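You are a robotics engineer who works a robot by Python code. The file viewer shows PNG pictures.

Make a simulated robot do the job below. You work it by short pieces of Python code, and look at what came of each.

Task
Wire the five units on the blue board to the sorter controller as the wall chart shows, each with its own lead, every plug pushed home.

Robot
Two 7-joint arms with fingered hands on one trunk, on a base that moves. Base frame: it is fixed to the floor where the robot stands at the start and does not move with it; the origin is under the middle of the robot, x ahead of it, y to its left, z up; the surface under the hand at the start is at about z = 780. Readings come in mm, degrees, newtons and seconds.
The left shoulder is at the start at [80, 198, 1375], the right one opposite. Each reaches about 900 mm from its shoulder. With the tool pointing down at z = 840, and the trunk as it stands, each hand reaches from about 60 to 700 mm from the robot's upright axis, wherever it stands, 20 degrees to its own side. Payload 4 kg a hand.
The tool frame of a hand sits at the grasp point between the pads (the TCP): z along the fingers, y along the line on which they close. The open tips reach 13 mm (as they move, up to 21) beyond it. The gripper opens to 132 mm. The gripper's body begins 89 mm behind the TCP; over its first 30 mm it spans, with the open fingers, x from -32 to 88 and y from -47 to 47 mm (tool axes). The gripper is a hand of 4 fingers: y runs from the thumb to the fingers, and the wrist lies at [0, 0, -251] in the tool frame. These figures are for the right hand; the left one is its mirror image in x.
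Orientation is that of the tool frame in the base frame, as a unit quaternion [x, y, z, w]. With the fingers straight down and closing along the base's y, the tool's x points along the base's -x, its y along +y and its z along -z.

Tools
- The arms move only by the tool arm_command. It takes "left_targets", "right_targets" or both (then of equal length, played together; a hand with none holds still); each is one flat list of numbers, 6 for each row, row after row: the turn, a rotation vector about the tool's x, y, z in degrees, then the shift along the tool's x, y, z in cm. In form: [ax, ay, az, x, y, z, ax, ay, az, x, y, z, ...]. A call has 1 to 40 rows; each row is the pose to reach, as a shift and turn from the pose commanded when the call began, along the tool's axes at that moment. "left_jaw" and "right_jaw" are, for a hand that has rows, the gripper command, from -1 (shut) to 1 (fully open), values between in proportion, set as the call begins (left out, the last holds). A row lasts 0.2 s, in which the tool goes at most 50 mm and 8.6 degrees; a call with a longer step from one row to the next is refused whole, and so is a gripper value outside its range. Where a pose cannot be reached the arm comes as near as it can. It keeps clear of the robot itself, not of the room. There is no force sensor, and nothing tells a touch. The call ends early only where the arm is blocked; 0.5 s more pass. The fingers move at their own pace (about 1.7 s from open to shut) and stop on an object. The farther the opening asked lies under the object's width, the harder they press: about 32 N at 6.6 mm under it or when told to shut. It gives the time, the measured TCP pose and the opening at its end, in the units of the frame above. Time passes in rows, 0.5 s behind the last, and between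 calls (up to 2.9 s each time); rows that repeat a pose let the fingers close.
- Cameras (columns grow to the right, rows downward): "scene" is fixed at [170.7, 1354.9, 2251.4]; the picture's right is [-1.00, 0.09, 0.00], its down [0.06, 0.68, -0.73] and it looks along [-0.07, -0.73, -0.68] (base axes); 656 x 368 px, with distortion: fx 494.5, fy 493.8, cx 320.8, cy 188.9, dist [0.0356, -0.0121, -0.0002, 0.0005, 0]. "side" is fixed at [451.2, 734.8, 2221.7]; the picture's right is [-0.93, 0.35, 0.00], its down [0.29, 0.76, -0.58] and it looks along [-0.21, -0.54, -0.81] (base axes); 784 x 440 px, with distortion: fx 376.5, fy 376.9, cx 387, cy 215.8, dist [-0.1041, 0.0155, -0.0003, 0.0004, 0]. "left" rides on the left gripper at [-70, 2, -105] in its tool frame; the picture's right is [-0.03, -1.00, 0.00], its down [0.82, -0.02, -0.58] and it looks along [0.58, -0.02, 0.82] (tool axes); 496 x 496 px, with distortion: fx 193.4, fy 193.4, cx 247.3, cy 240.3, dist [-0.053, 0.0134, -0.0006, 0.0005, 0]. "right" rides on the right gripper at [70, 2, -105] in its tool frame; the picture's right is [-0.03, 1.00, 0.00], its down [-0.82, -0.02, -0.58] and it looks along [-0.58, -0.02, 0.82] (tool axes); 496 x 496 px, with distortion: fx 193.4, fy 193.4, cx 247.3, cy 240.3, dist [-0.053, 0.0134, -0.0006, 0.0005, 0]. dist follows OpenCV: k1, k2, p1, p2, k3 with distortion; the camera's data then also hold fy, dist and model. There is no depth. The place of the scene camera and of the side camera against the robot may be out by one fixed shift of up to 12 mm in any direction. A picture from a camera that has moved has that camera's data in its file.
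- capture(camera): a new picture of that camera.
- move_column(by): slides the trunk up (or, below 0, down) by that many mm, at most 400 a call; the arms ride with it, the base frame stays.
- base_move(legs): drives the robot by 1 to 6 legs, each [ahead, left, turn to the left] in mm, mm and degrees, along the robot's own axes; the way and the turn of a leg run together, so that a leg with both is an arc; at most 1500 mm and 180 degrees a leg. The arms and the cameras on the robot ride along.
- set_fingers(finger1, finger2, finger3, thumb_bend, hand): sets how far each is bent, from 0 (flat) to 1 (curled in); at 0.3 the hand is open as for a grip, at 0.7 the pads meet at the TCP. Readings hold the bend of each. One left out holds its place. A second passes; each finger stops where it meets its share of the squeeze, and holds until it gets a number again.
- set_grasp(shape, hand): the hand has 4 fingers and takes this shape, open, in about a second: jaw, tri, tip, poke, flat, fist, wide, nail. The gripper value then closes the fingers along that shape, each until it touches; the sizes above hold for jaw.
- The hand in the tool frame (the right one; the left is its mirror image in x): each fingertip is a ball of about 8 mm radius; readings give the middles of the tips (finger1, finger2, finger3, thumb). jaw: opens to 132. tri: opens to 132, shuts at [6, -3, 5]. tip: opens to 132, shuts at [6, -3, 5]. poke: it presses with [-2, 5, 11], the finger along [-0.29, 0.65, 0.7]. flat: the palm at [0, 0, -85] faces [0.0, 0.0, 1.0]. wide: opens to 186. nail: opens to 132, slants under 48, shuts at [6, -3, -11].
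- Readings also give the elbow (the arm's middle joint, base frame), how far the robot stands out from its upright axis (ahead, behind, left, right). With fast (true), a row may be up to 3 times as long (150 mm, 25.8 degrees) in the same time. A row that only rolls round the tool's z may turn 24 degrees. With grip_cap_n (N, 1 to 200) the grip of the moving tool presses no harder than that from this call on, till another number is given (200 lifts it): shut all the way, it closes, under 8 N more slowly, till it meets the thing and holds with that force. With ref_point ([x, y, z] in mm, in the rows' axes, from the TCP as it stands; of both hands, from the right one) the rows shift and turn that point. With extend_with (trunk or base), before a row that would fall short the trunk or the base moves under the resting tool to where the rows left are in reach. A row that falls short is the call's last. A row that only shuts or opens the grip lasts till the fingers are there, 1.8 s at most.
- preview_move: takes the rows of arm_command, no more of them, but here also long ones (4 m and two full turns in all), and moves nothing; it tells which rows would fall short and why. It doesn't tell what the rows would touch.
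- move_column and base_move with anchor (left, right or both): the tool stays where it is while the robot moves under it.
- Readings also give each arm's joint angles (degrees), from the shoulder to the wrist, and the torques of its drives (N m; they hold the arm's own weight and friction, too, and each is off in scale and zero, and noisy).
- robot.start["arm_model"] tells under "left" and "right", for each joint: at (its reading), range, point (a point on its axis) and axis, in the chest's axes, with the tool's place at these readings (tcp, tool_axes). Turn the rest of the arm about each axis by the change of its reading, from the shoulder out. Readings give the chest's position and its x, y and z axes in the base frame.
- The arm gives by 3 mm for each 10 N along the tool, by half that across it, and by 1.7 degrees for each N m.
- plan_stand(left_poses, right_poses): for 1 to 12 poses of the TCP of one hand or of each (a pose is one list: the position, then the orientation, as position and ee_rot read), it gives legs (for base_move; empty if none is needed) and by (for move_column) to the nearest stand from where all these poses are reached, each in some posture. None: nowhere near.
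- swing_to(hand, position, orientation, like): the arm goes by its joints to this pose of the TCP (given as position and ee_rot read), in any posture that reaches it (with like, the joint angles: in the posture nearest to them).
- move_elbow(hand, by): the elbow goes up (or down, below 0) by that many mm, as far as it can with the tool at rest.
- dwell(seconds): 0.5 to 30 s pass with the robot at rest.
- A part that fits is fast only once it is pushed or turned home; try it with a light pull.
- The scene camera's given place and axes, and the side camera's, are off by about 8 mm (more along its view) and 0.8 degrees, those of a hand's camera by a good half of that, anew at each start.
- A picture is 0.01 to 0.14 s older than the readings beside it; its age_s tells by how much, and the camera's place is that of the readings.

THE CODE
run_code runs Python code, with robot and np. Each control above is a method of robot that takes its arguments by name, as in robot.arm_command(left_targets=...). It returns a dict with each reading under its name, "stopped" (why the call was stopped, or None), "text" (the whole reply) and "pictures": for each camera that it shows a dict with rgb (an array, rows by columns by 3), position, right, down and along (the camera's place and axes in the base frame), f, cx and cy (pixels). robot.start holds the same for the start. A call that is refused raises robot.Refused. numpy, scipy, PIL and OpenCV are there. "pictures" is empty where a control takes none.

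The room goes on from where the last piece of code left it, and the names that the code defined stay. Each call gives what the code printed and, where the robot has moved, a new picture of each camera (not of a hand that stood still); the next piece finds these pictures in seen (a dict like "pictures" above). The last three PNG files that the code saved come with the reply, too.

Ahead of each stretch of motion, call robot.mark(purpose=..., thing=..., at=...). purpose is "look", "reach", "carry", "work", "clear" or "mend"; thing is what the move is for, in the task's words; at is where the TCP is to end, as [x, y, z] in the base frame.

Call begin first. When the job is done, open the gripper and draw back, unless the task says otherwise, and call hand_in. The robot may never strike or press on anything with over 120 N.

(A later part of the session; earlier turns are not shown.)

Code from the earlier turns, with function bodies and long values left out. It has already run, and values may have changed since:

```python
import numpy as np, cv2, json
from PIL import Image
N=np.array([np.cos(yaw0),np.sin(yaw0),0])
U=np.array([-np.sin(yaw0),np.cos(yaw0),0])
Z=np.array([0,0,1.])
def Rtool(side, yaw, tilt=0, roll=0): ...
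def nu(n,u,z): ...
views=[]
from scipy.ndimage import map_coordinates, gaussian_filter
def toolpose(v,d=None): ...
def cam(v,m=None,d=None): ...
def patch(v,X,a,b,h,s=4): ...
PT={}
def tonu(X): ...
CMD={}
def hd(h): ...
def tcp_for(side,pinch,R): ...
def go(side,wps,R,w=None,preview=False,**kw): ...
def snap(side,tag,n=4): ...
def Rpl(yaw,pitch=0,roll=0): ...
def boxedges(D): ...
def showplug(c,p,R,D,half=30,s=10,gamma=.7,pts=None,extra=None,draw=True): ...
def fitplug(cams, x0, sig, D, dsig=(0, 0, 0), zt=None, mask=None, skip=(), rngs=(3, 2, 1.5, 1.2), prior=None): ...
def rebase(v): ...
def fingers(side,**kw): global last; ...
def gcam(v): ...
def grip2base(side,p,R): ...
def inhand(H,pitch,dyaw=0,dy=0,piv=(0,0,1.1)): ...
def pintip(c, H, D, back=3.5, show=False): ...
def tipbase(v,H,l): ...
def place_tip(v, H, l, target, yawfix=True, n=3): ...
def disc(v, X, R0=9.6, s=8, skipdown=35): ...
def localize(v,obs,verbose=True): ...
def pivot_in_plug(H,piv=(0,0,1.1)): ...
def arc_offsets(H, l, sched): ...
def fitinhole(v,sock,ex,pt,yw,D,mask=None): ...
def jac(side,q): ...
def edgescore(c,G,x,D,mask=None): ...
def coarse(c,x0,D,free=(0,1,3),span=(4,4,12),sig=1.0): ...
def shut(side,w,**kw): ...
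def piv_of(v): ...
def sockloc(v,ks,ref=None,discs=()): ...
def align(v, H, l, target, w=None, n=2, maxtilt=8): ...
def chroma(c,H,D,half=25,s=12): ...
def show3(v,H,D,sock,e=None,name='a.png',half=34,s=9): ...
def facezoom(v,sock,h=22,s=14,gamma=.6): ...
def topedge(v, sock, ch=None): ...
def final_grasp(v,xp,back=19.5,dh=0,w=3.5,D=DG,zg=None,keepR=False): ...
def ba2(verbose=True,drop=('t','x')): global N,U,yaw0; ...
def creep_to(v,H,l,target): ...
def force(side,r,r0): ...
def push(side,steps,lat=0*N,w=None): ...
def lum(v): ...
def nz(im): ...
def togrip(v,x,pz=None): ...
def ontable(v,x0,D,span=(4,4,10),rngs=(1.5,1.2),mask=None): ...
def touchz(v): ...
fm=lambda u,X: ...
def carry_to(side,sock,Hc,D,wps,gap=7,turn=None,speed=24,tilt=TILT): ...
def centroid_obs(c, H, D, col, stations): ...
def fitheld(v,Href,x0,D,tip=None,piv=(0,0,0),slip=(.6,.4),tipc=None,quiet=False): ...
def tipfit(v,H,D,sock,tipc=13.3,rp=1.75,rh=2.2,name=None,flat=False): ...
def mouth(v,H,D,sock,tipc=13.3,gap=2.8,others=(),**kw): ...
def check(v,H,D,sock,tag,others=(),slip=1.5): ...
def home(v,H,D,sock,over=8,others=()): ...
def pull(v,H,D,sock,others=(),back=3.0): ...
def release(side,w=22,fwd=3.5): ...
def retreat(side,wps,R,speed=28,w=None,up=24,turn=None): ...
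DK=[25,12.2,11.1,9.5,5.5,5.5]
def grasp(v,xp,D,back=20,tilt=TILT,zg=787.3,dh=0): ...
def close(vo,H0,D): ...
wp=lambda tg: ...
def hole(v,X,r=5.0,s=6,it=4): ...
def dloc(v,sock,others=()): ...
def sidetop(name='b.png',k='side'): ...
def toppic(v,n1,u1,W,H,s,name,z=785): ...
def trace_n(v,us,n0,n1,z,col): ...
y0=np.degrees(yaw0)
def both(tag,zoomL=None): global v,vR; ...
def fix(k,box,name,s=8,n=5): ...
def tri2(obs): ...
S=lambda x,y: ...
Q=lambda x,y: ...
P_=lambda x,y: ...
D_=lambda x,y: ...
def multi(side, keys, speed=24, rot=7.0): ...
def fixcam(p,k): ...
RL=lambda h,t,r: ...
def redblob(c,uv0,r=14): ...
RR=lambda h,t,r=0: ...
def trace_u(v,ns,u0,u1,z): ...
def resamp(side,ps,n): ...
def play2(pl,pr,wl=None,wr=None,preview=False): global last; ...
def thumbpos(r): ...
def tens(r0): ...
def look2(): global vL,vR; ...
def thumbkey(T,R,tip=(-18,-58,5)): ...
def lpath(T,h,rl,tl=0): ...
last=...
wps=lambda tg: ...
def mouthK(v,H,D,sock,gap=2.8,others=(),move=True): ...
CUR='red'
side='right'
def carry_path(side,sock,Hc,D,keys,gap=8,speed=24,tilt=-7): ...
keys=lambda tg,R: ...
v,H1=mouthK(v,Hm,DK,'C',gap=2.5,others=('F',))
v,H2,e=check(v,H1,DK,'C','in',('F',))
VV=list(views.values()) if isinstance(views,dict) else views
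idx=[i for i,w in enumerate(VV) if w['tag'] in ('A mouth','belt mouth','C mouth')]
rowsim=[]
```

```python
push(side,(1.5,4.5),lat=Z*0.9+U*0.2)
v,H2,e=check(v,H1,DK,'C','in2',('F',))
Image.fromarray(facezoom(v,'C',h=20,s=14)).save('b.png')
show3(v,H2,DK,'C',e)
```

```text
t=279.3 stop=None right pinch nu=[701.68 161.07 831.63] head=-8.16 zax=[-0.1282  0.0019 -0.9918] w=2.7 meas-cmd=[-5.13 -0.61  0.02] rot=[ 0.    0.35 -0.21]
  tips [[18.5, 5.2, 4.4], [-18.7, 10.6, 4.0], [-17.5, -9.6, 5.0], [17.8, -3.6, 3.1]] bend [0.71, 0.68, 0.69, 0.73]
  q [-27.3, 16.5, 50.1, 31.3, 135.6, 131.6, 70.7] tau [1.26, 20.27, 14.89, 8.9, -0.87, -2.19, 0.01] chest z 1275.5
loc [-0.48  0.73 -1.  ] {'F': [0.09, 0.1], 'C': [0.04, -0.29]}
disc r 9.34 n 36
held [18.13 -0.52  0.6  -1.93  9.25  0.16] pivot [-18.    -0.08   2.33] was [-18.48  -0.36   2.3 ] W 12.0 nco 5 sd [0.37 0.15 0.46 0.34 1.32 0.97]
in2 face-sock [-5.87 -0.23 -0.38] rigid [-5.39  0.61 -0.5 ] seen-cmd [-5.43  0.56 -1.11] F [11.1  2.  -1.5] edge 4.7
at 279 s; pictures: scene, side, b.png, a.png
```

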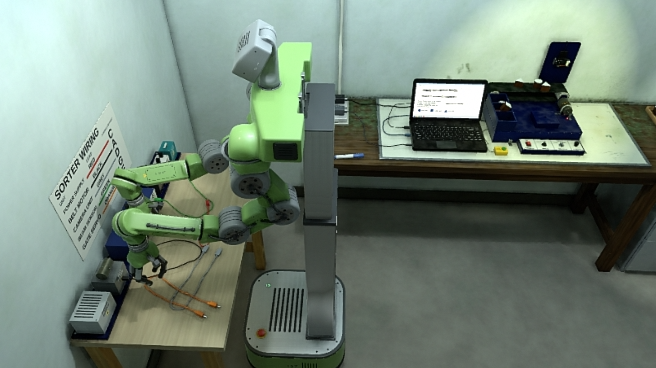

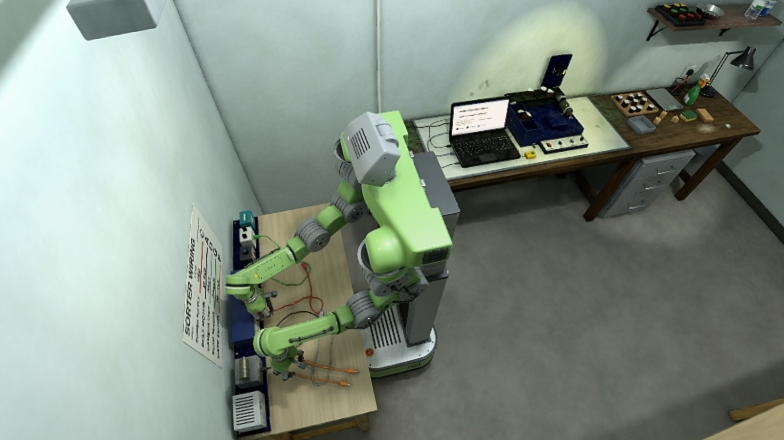

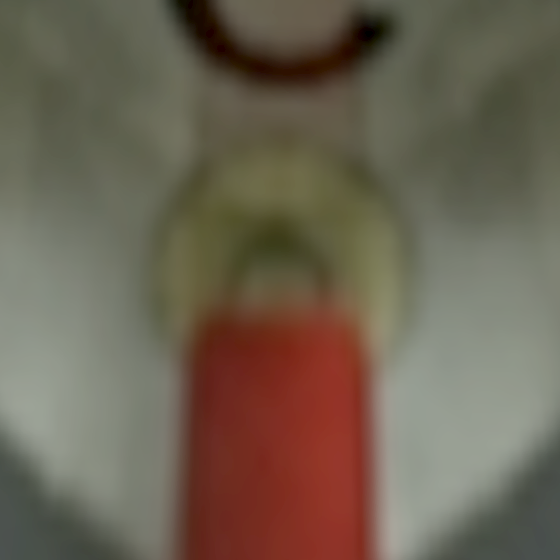

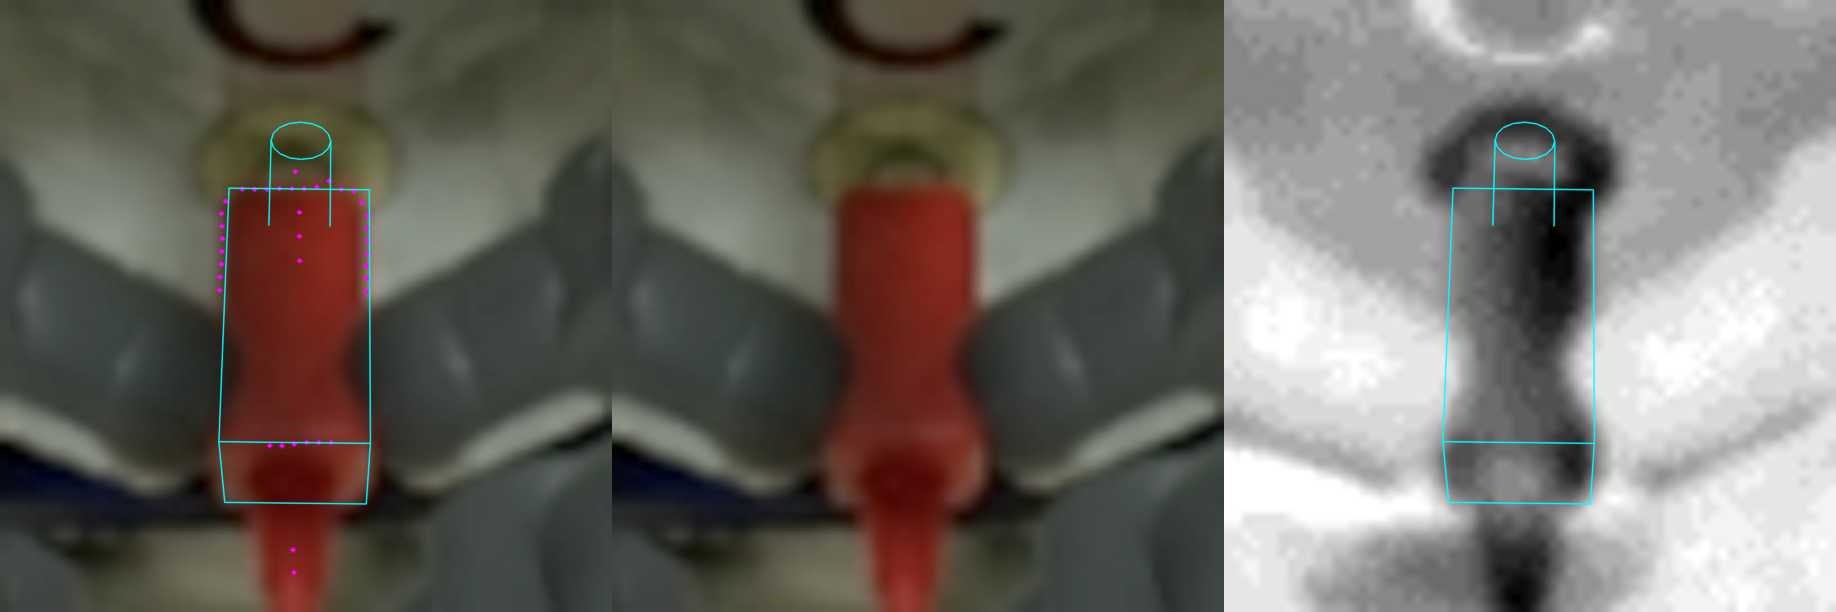

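```python
def topedge(v,sock,ch=None):
    s=10;A=patch(v,PT[sock],-U,-Z,14,s).astype(float)[:,int(11.5*s):int(16.5*s)].mean(1)
    z=14-np.arange(len(A))/s;G=np.gradient(gaussian_filter(A,(3,0)),axis=0)
    g=np.linalg.norm(G,axis=1)
    if CUR=='red': g=G[:,0]-G[:,1]
    m=(z<7.5)&(z>-9);return z[m][g[m].argmax()]
print(topedge(v,'C'))
rem=-(tipbase(v,H2,0)-PT['C'])@N-(CMD[side][0]-toolpose(v)[0])@N;print(rem)
push(side,(2.5,5,7,rem+8.5),lat=-U*0.1+Z*0.2)
v,H3,e=check(v,H2,DK,'C','home',('F',))
Image.fromarray(facezoom(v,'C',h=20,s=14)).save('b.png')
show3(v,H3,DK,'C',e)
```

```text
-1.9000000000000004
0.4423050109922899
t=280.3 stop=None right pinch nu=[707.19 161.96 833.07] head=-8.05 zax=[-0.1321  0.0015 -0.9912] w=2.7 meas-cmd=[-8.53  0.34  1.32] rot=[-0.    0.58 -0.09]
  tips [[18.5, 5.2, 4.4], [-18.7, 10.6, 4.0], [-18.0, -11.7, 5.5], [17.8, -3.6, 3.1]] bend [0.71, 0.69, 0.69, 0.73]
  q [-26.8, 19.0, 48.2, 30.1, 136.1, 131.0, 70.7] tau [2.86, 23.1, 16.16, 10.37, -1.64, -4.21, -0.01] chest z 1275.6
loc [-0.06 -0.04 -0.54] {'F': [0.1, -0.75], 'C': [-0.1, 0.47]}
disc r 6.88 n 36
held [17.66 -0.76 -0.54 -1.87  5.82 -0.  ] pivot [-17.53   0.18   2.33] was [-18.    -0.08   2.33] W 13.2 nco 5 sd [0.38 0.15 0.46 0.34 1.31 0.96]
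home face-sock [-0.5  -1.03  0.13] rigid [ 0.12 -0.81  1.2 ] seen-cmd [-8.35  0.08  0.41] F [21.2  3.7 -4.7] edge 6.0
at 280 s; pictures: scene, right, side, b.png, a.png
```

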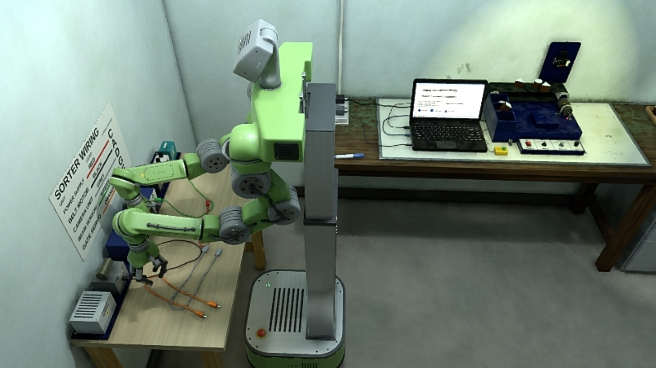

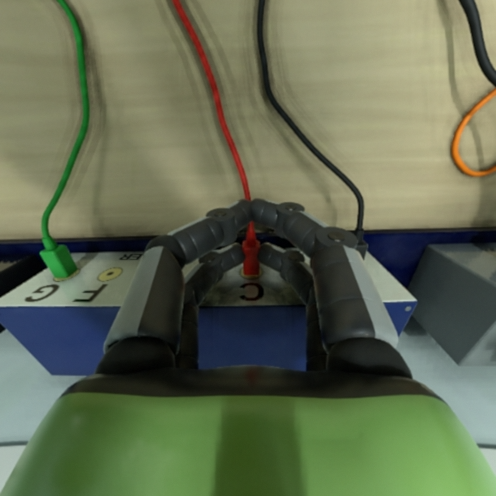

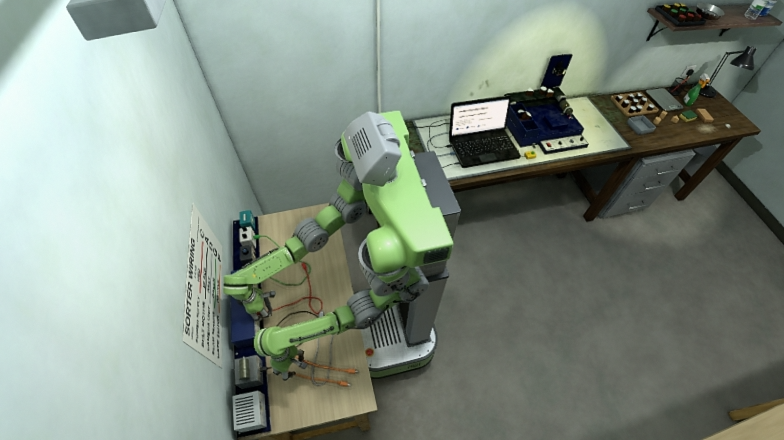

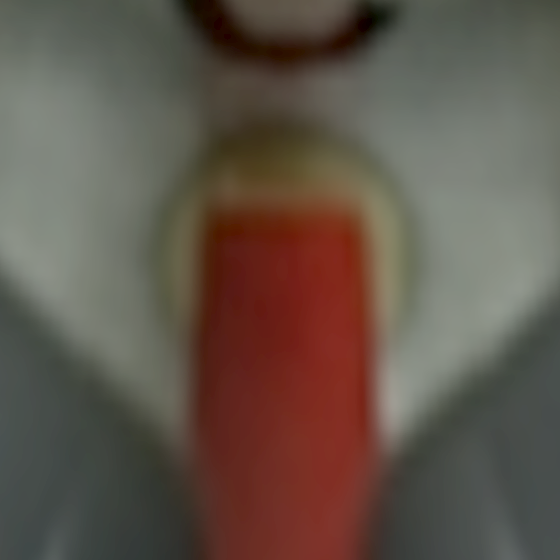

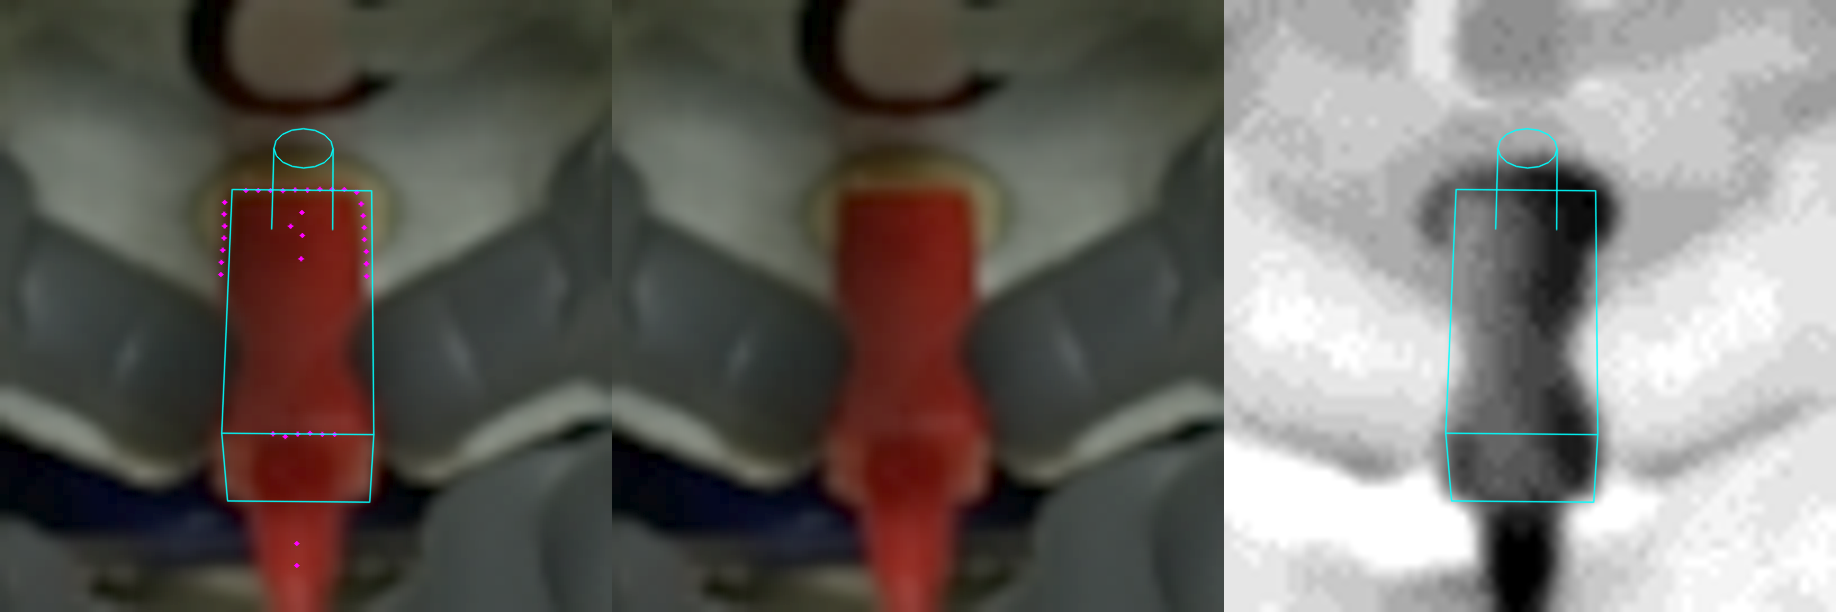

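```python
vh=v
v,H4=pull(v,H3,DK,'C',('F',),back=3.3)
def rawgap(v,sock):
    s=10;A=patch(v,PT[sock],-U,-Z,16,s).astype(float)[:,int(14*s):int(18*s)].mean(1);return A
Image.fromarray(np.hstack([facezoom(vh,'C',h=20,s=14),facezoom(v,'C',h=20,s=14)])).save('b.png')
```

```text
t=281.2 stop=None right pinch nu=[706.07 161.23 831.17] head=-7.92 zax=[-0.1202  0.0021 -0.9928] w=2.7 meas-cmd=[ 1.9  -0.43 -0.78] rot=[ 0.05 -0.11  0.03]
  tips [[18.5, 5.2, 4.4], [-17.8, 11.9, 3.8], [-18.2, -9.9, 4.7], [17.8, -3.6, 3.1]] bend [0.71, 0.68, 0.69, 0.73]
  q [-27.2, 16.0, 50.8, 31.9, 135.1, 131.9, 70.3] tau [-1.9, 14.85, 12.26, 6.67, 0.25, 0.64, 0.11] chest z 1274.9
loc [ 0.18 -0.86 -1.21] {'F': [0.23, 0.22], 'C': [-0.42, -0.27]}
disc r 7.74 n 36
held [17.7  -0.27  1.02 -1.08 10.82 -0.11] pivot [-17.58  -0.07   2.32] was [-17.53   0.18   2.33] W 13.0 nco 5 sd [0.36 0.16 0.49 0.35 1.46 0.97]
pull face-sock [-1.47 -1.91  0.76] rigid [-1.7  -2.4  -0.79] seen-cmd [ 1.99 -1.4  -0.9 ] F [-2.9  0.1  0.8] edge 4.8
at 281 s; pictures: scene, left, side, b.png
```

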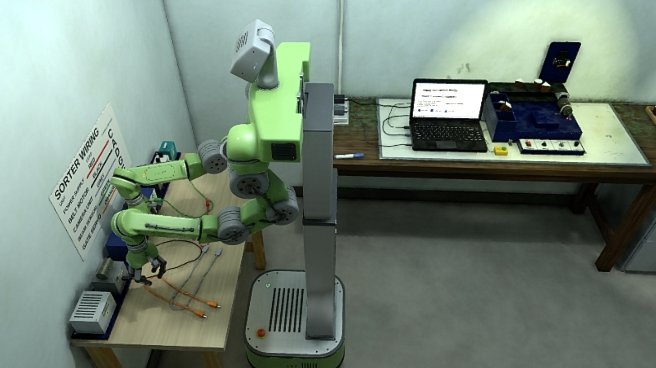

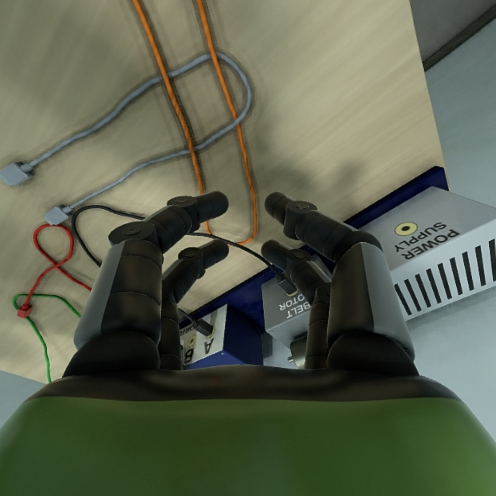

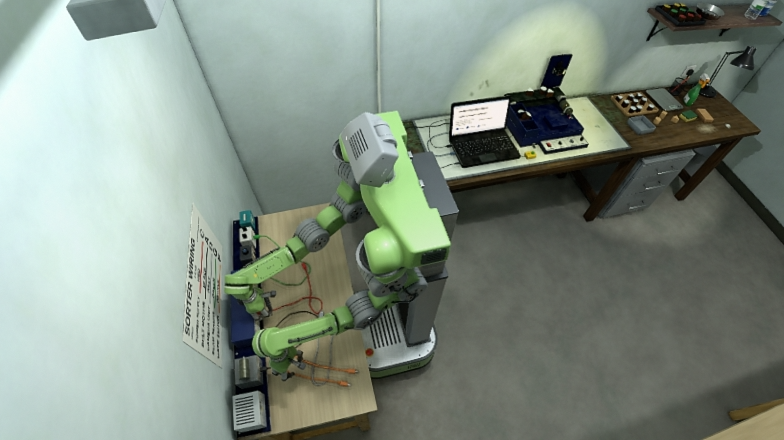

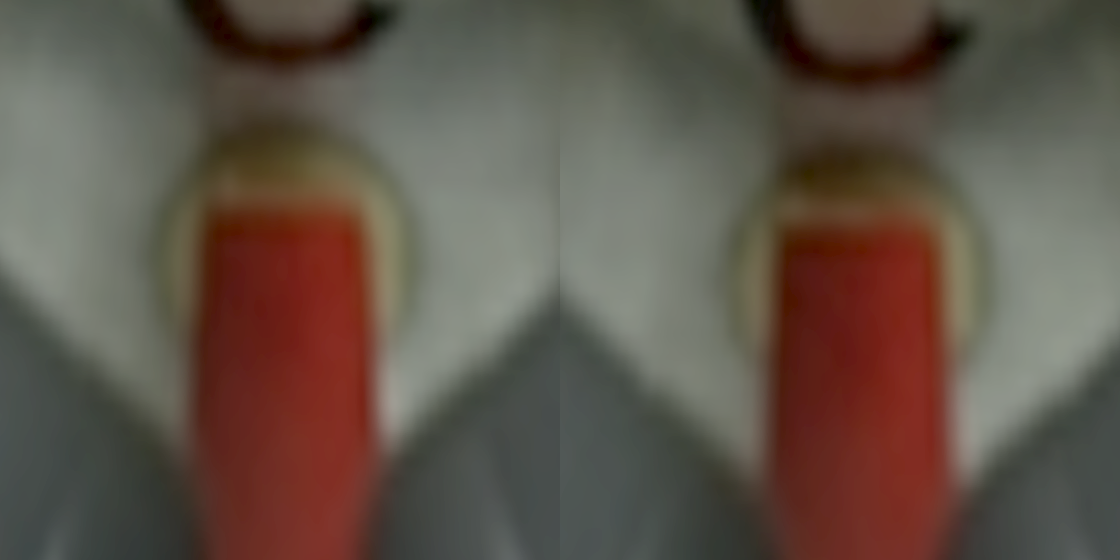

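```python
sidetop('b.png')
sidetop('a.png','scene')
vL=snap('left','layout',4)
toppic(vL,720,560,700,380,2.2,'c.png')
```

```text
at 281 s; pictures: b.png, a.png, c.png
```

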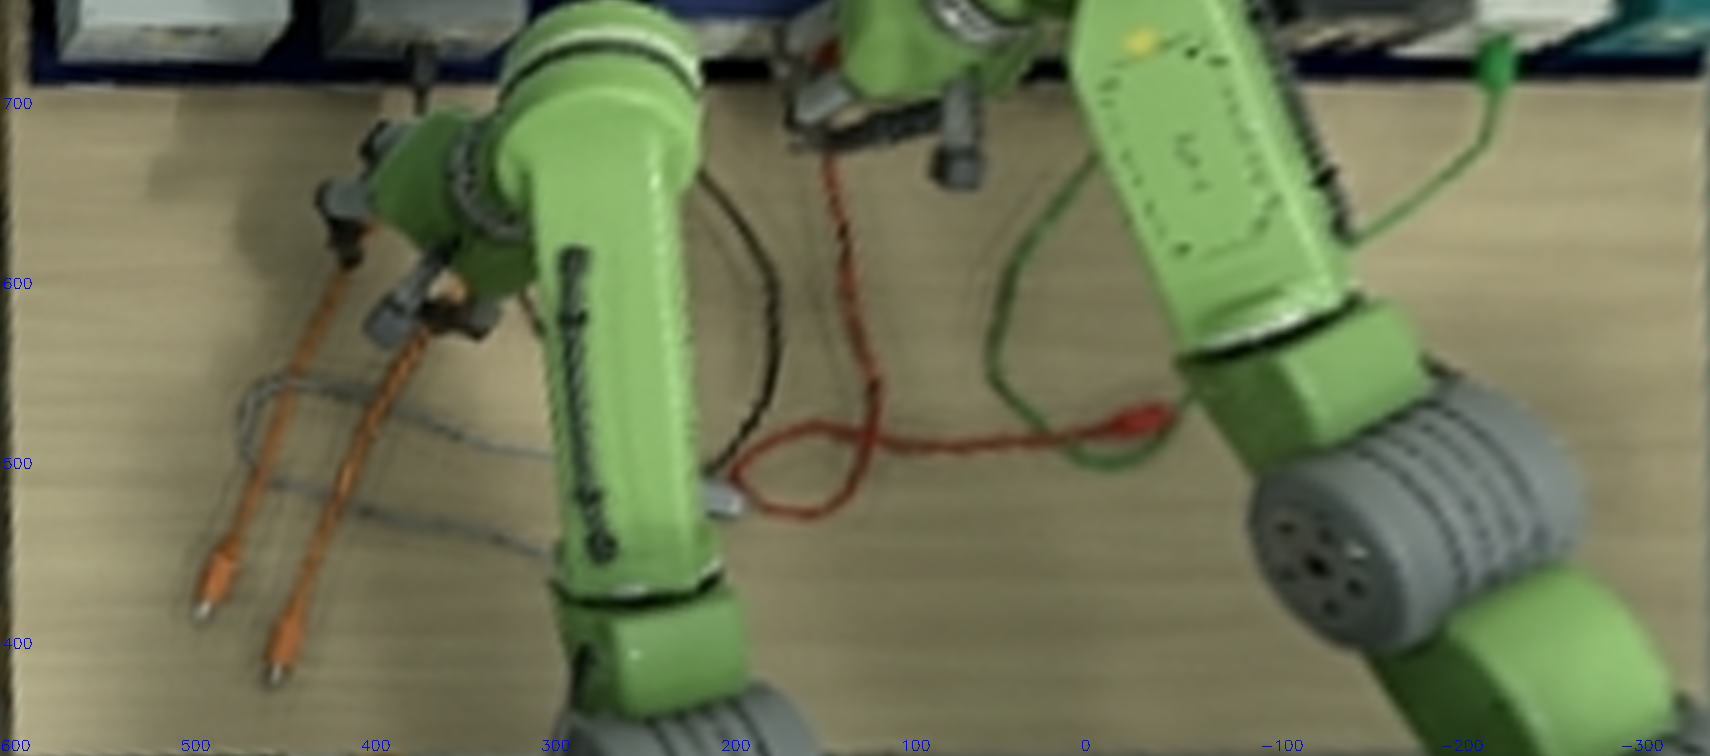

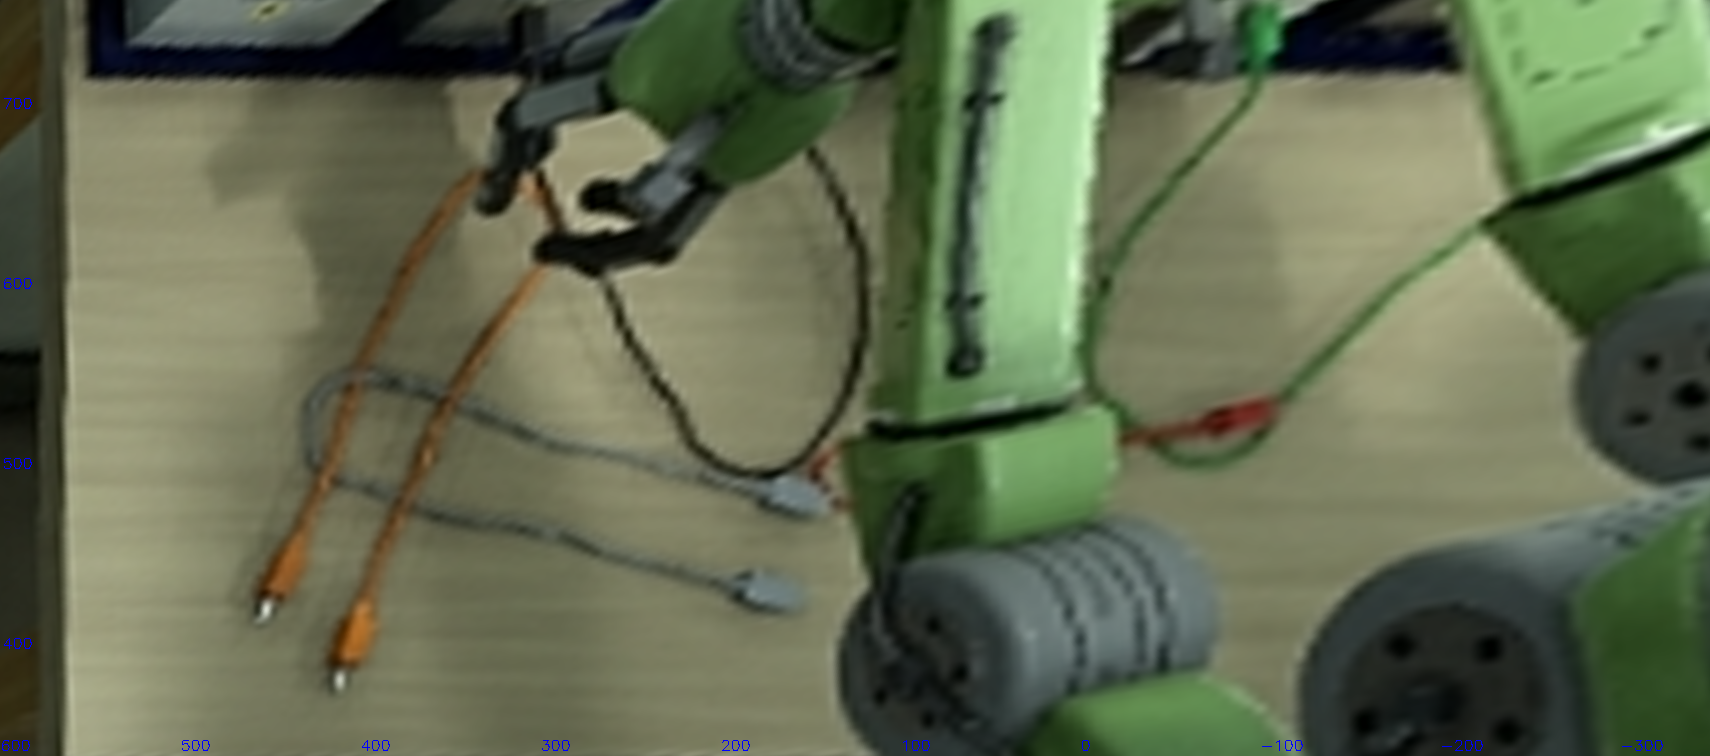

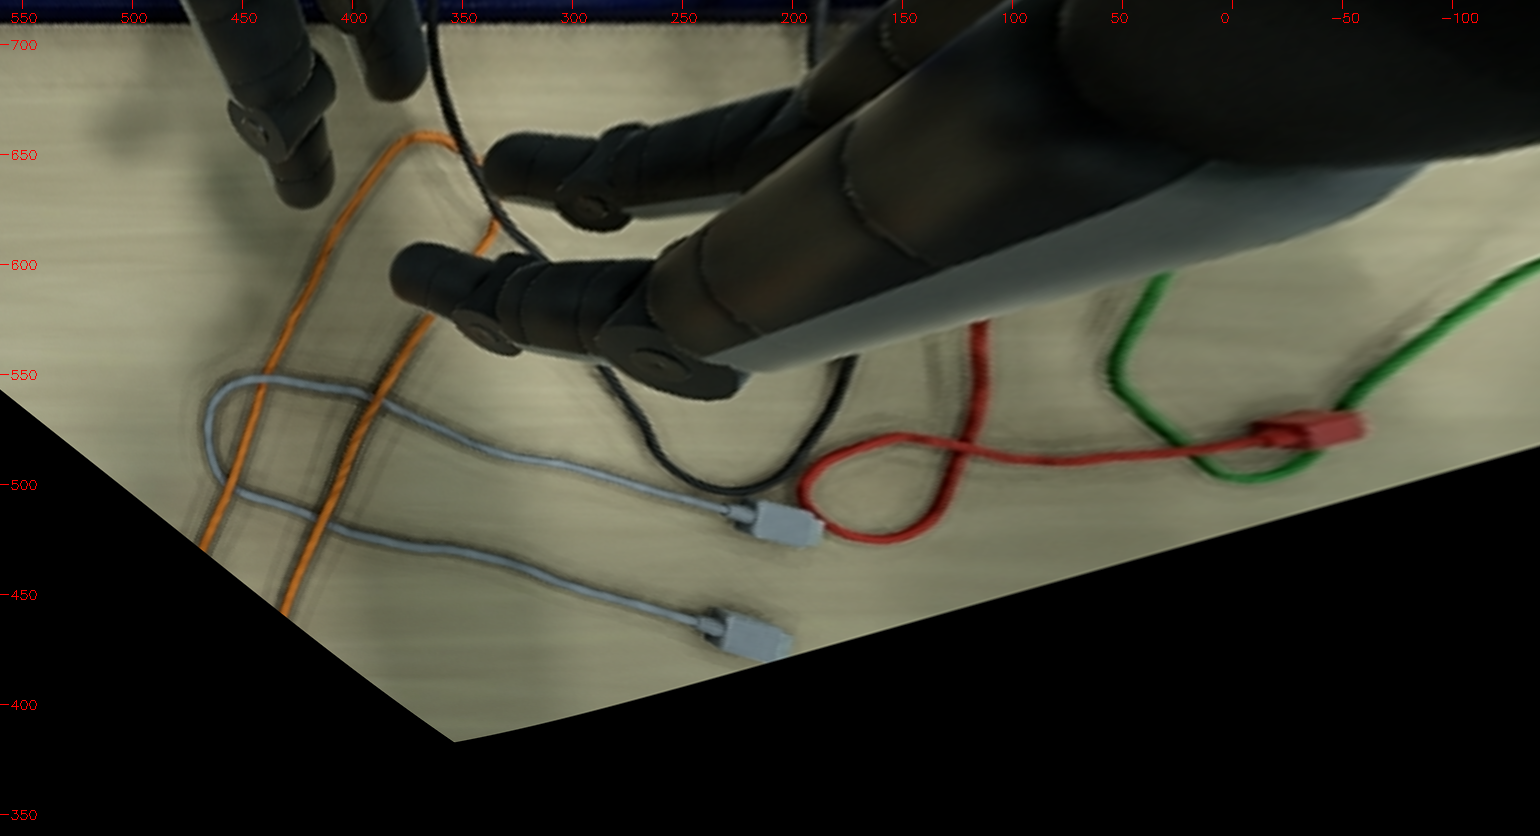

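```python
r=robot.capture(camera='left');print(tonu(grip2base('left',*CMD['left'])[0]), tonu(grip2base('left',vL['tcp'],vL['R'])[0]))
sv=CMD['right'];CMD['right']=(sv[0]+N*2.5,sv[1])
pr=retreat('right',[nu(650,100,872),nu(628,-120,880),nu(610,-290,885)],RR(-25,-5),speed=34)
CMD['right']=sv
pl=multi('left',[(nu(600,330,878),RL(-48,-7,0)),(nu(560,130,860),RL(-70,-8,0)),(nu(524,-8,835),RL(-80,-9,0)),(nu(524,-27,812),RL(-80,-9,0))],speed=30)
print(len(pr),len(pl))
pl2=[CMD['left']]*5+pl;pr2=pr+[pr[-1]]*(len(pl2)-len(pr))
print(play2(pl2,pr2,preview=True)['text'])
```

```text
[615. 395. 880.] [616.03681011 395.15556836 879.7354282 ]
20 19
every row is in reach
left fingertips at the last pose, as now bent (base frame): [[496.0, -63.0, 817.0], [497.0, -98.0, 811.0], [537.0, -97.0, 811.0], [534.0, -60.0, 817.0]]
right fingertips at the last pose, as now bent (base frame): [[538.0, -346.0, 888.0], [572.0, -359.0, 885.0], [560.0, -378.0, 884.0], [533.0, -353.0, 889.0]]
at 281 s; pictures: scene, side
```

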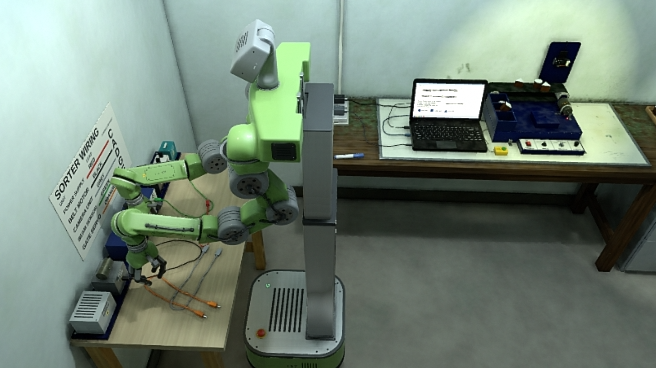

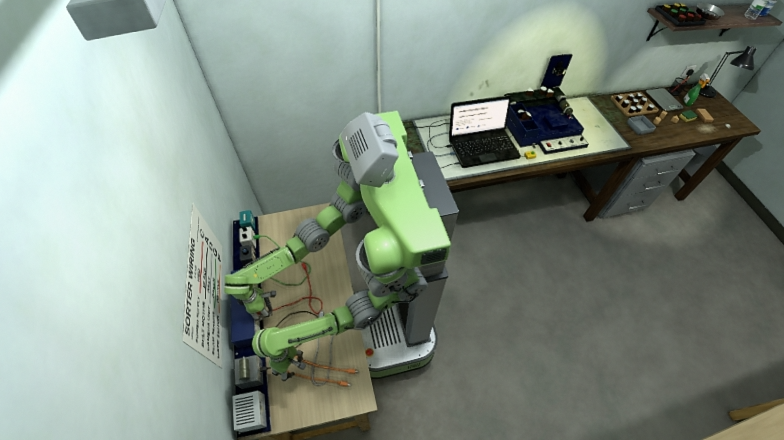

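```python
robot.mark(purpose='clear',thing='red plug in socket C',at=pr[-1][0].tolist())
release('right',21,fwd=2.5)
vr_=snap('right','C released',3)
pr=retreat('right',[nu(650,100,872),nu(628,-120,880),nu(610,-290,885)],RR(-25,-5),speed=34)
pl2=[CMD['left']]*5+pl;pr2=pr+[pr[-1]]*(len(pl2)-len(pr))
robot.mark(purpose='reach',thing='other plug of the red lead',at=pl[-1][0].tolist())
play2(pl2,pr2,wl=24)
vL=snap('left','over r1',4)
toppic(vL,600,90,200,160,6,'a.png',z=786)
Image.fromarray(facezoom(vr_,'C',h=30,s=10)).save('b.png')
```

```text
t=281.7 stop=None right pinch nu=[706.16 161.28 830.87] head=-7.81 zax=[-0.1202  0.002  -0.9928] w=2.7 meas-cmd=[-0.5  -0.41 -1.08] rot=[ 0.05 -0.11  0.14]
  tips [[18.5, 5.2, 4.4], [-18.1, 11.1, 4.6], [-18.2, -9.9, 4.7], [17.8, -3.6, 3.1]] bend [0.71, 0.68, 0.69, 0.73]
  q [-27.2, 16.3, 50.4, 31.7, 135.3, 131.7, 70.3] tau [-0.92, 15.35, 11.98, 6.1, 0.17, 0.33, 0.16] chest z 1275.3
t=282.8 stop=None right pinch nu=[705.42 159.97 831.74] head=-7.81 zax=[-0.1221  0.0019 -0.9925] w=21.1 meas-cmd=[-1.23 -1.72 -0.18] rot=[0.05 0.01 0.14]
  tips [[17.9, 18.9, 5.3], [-18.5, 18.8, 4.7], [-17.4, -17.9, 5.2], [18.8, -17.5, 5.4]] bend [0.64, 0.63, 0.63, 0.64]
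  q [-27.1, 16.3, 50.4, 31.7, 135.3, 131.7, 70.4] tau [-0.97, 16.19, 12.62, 6.71, -0.06, -0.02, 0.1] chest z 1275.3
t=288.8 stop=None left pinch nu=[525.87 -26.31 810.62] head=-87.38 zax=[-0.0247  0.1559 -0.9875] w=24.2 meas-cmd=[ 1.74  0.65 -1.35] rot=[ 0.11 -0.19  0.33]
  tips [[-17.6, 20.1, 5.2], [18.2, 19.8, 5.0], [18.0, -19.9, 4.8], [-19.1, -19.5, 5.3]] bend [0.63, 0.62, 0.63, 0.63]
  q [-52.8, -3.4, 58.6, 46.8, 120.1, 141.7, 6.3] tau [-0.37, 11.38, 12.08, 5.57, -0.22, 0.14, -0.01] chest z 1271.3
t=288.8 stop=None right pinch nu=[ 608.96 -290.3   882.74] head=-32.55 zax=[-0.0791  0.0382 -0.9961] w=20.8 meas-cmd=[-1.07 -0.36 -2.25] rot=[0.09 0.   0.19]
  tips [[17.9, 18.9, 5.3], [-18.5, 18.8, 4.7], [-17.4, -17.9, 5.2], [18.8, -17.5, 5.4]] bend [0.64, 0.63, 0.63, 0.64]
  q [30.5, -19.4, 86.8, 40.4, 119.3, 148.1, 24.3] tau [-1.23, 9.83, 12.67, 6.55, -0.19, -0.08, 0.07] chest z 1271.3
at 289 s; pictures: scene, right, left, side, a.png, b.png
```

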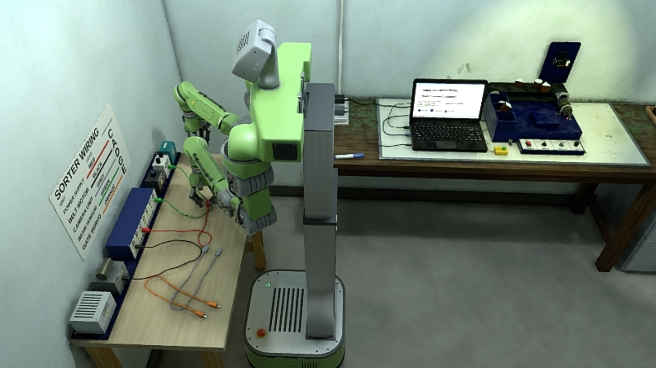

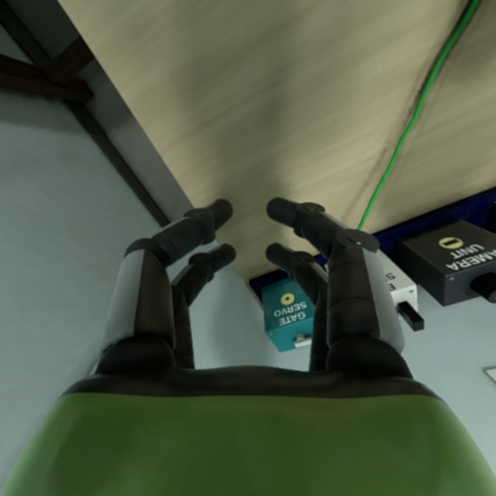

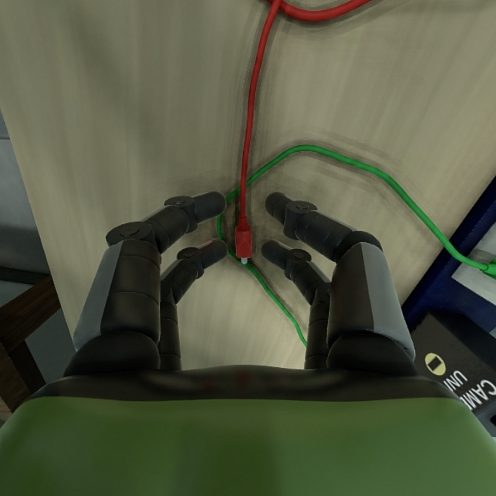

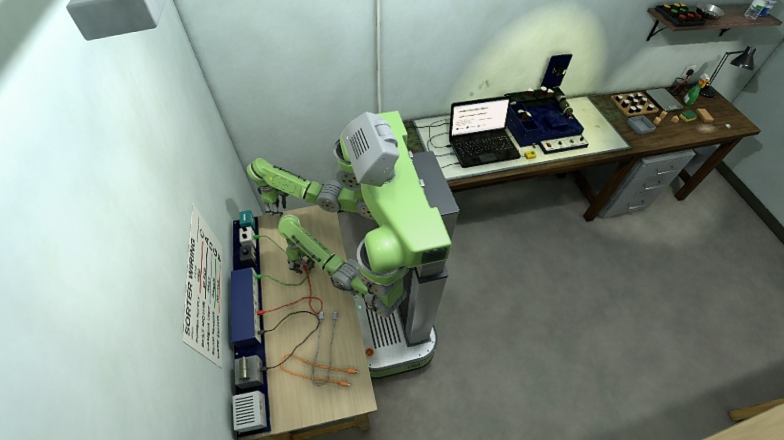

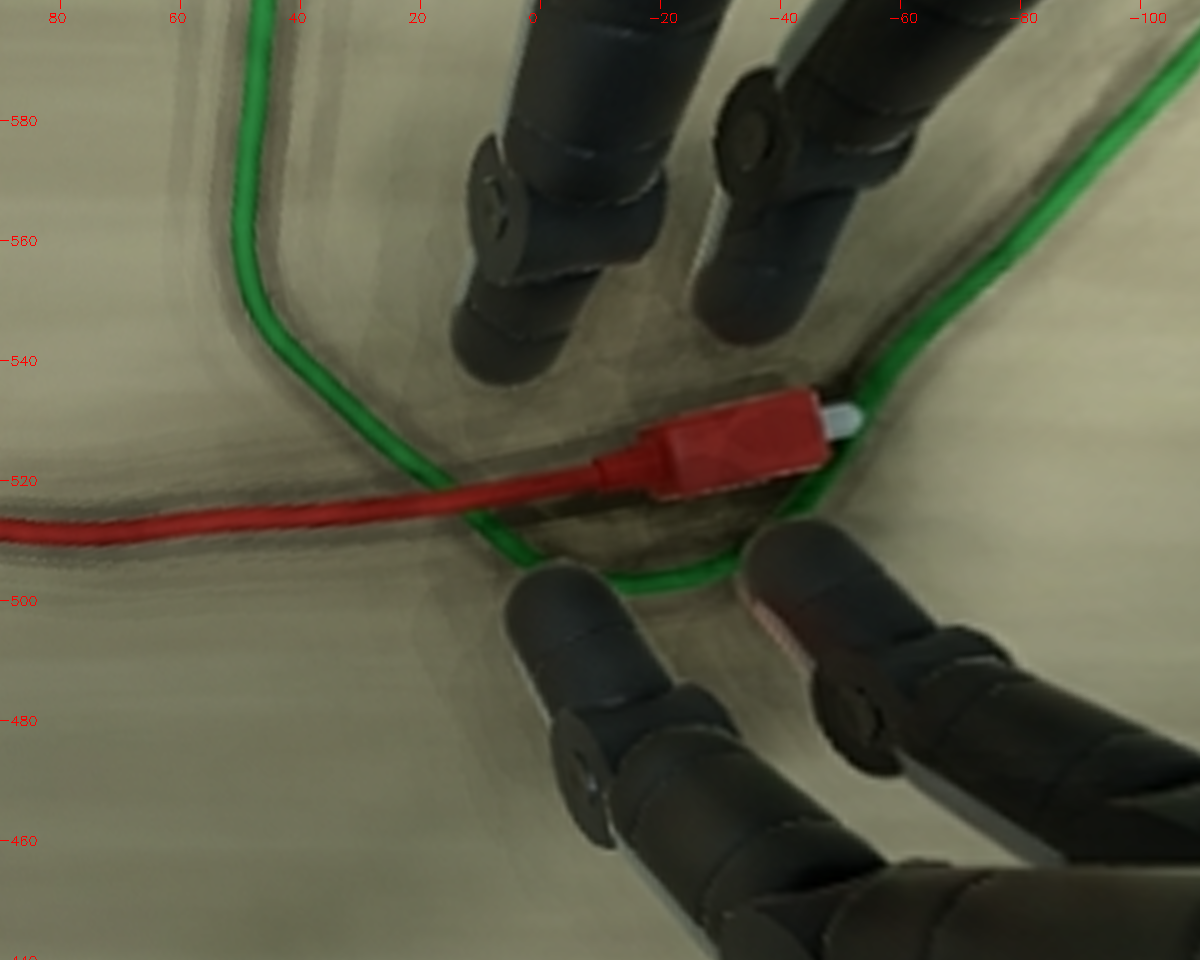

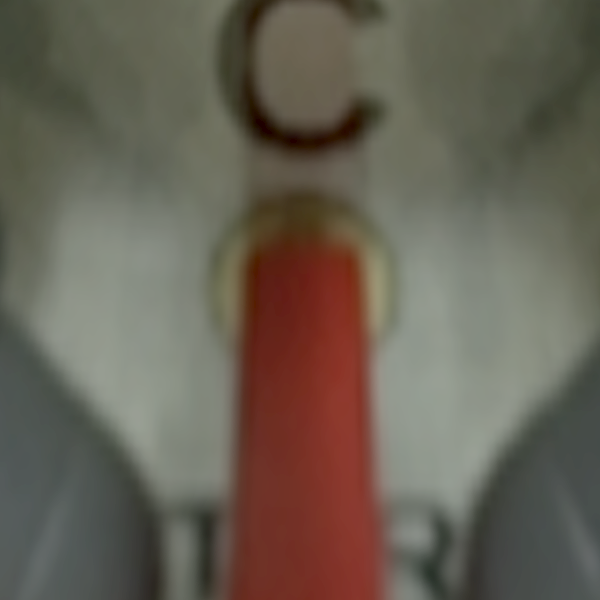

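```python
side='left'
x,e=ontable(vL,np.r_[nu(529,-44,786),y0-78,0,0],DK,span=(4,4,6))
print(tonu(x[:3]),x[3:],x[3]-y0)
Image.fromarray(showplug(cam(vL),x[:3],Rpl(*x[3:]),DK,40,10,pts=e)).save('a.png')
x2,D2,sd2,e2=fitplug([cam(vL)],x,[5,5,.8,6,8,8],DK,rngs=(1.5,1.2));print(tonu(x2[:3]),x2[3:],sd2)
toppic(vL,560,30,100,80,12,'b.png',z=783)
```

```text
[528.22766356 -43.85453883 786.26461729] [-84.72172285  -0.2051442   -0.03704859] -76.97385787793625
[528.00288837 -43.17382422 786.83800382] [-85.00198861  -3.49676915  -0.95168963] [0.26072553 0.48842829 0.68731435 0.60269573 1.13557417 1.74349666 0.001      0.00099999 0.001     ]
at 289 s; pictures: a.png, b.png
```

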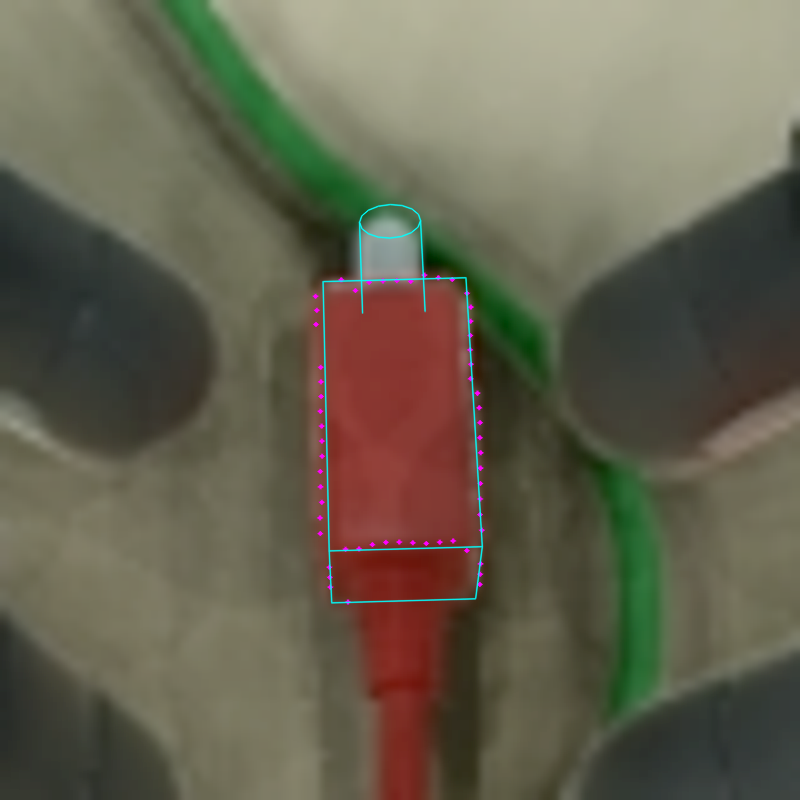

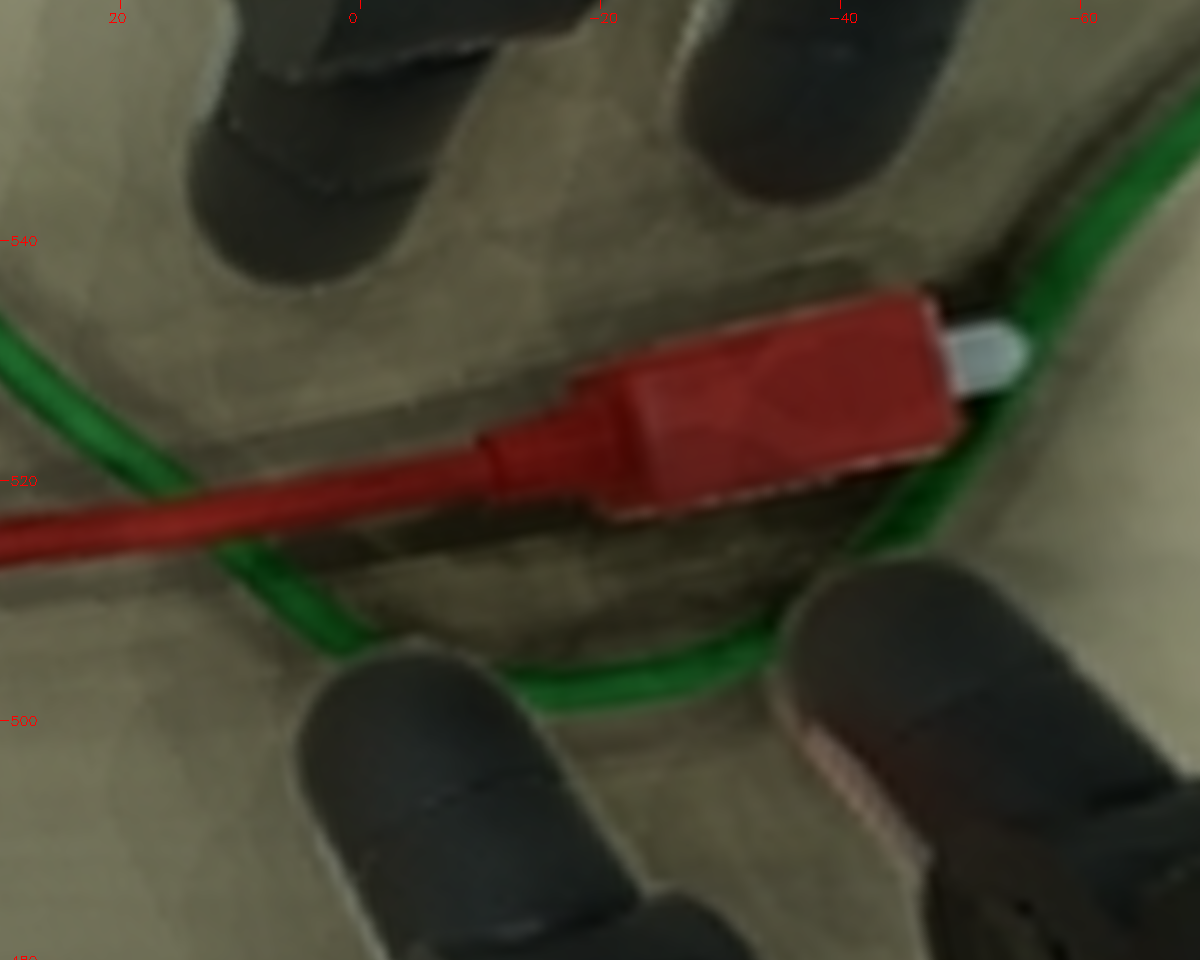

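```python
THING='red lead plug, to the POWER SUPPLY'
pm,Rm=toolpose(vL);pc,Rc_=CMD[side];CMD[side]=((pm+pc)/2,Rc_)
Rg_=Rtool(side,x[3],-11);g=x[:3]-hd(x[3])*20+np.cross(Z,hd(x[3]))*0.2;g[2]=787.3
robot.mark(purpose='reach',thing='other plug of the red lead',at=tcp_for(side,g,Rg_).tolist())
r0=last
go(side,[np.r_[g[:2],803],g],Rg_,speed=9,w=17.5);print('F',force(side,last,r0))
vo=snap(side,'open at plug',4);touchz(vo)
x,e=ontable(vo,x,DK,span=(2,2,4));H0=togrip(vo,x);print('open',H0.round(2),'pivot',pivot_in_plug(H0,(0,0,0)).round(2))
Image.fromarray(showplug(cam(vo),x[:3],Rpl(*x[3:]),DK,55,7,pts=e)).save('a.png')
```

```text
t=290.1 stop=None left pinch nu=[525.78 -24.3  790.4 ] head=-84.68 zax=[-0.0366  0.185  -0.9821] w=18.2 meas-cmd=[1.81 0.03 3.06] rot=[-0.06 -0.36 -0.02]
  tips [[-18.2, 16.7, 4.8], [17.5, 17.1, 5.4], [17.9, -15.7, 4.9], [-18.6, -17.9, 4.9]] bend [0.65, 0.65, 0.65, 0.64]
  q [-53.0, -0.9, 53.9, 46.2, 121.3, 139.7, 10.7] tau [-0.94, 9.12, 9.97, 4.53, -0.06, -0.13, 0.09] chest z 1271.3
F [ 1.1 -2.1 -6.6]
pinch z 789.82
open [20.15 -1.51  0.23 -1.64 10.55 -0.05] pivot [-19.89   0.92   3.47]
at 290 s; pictures: scene, left, side, a.png
```

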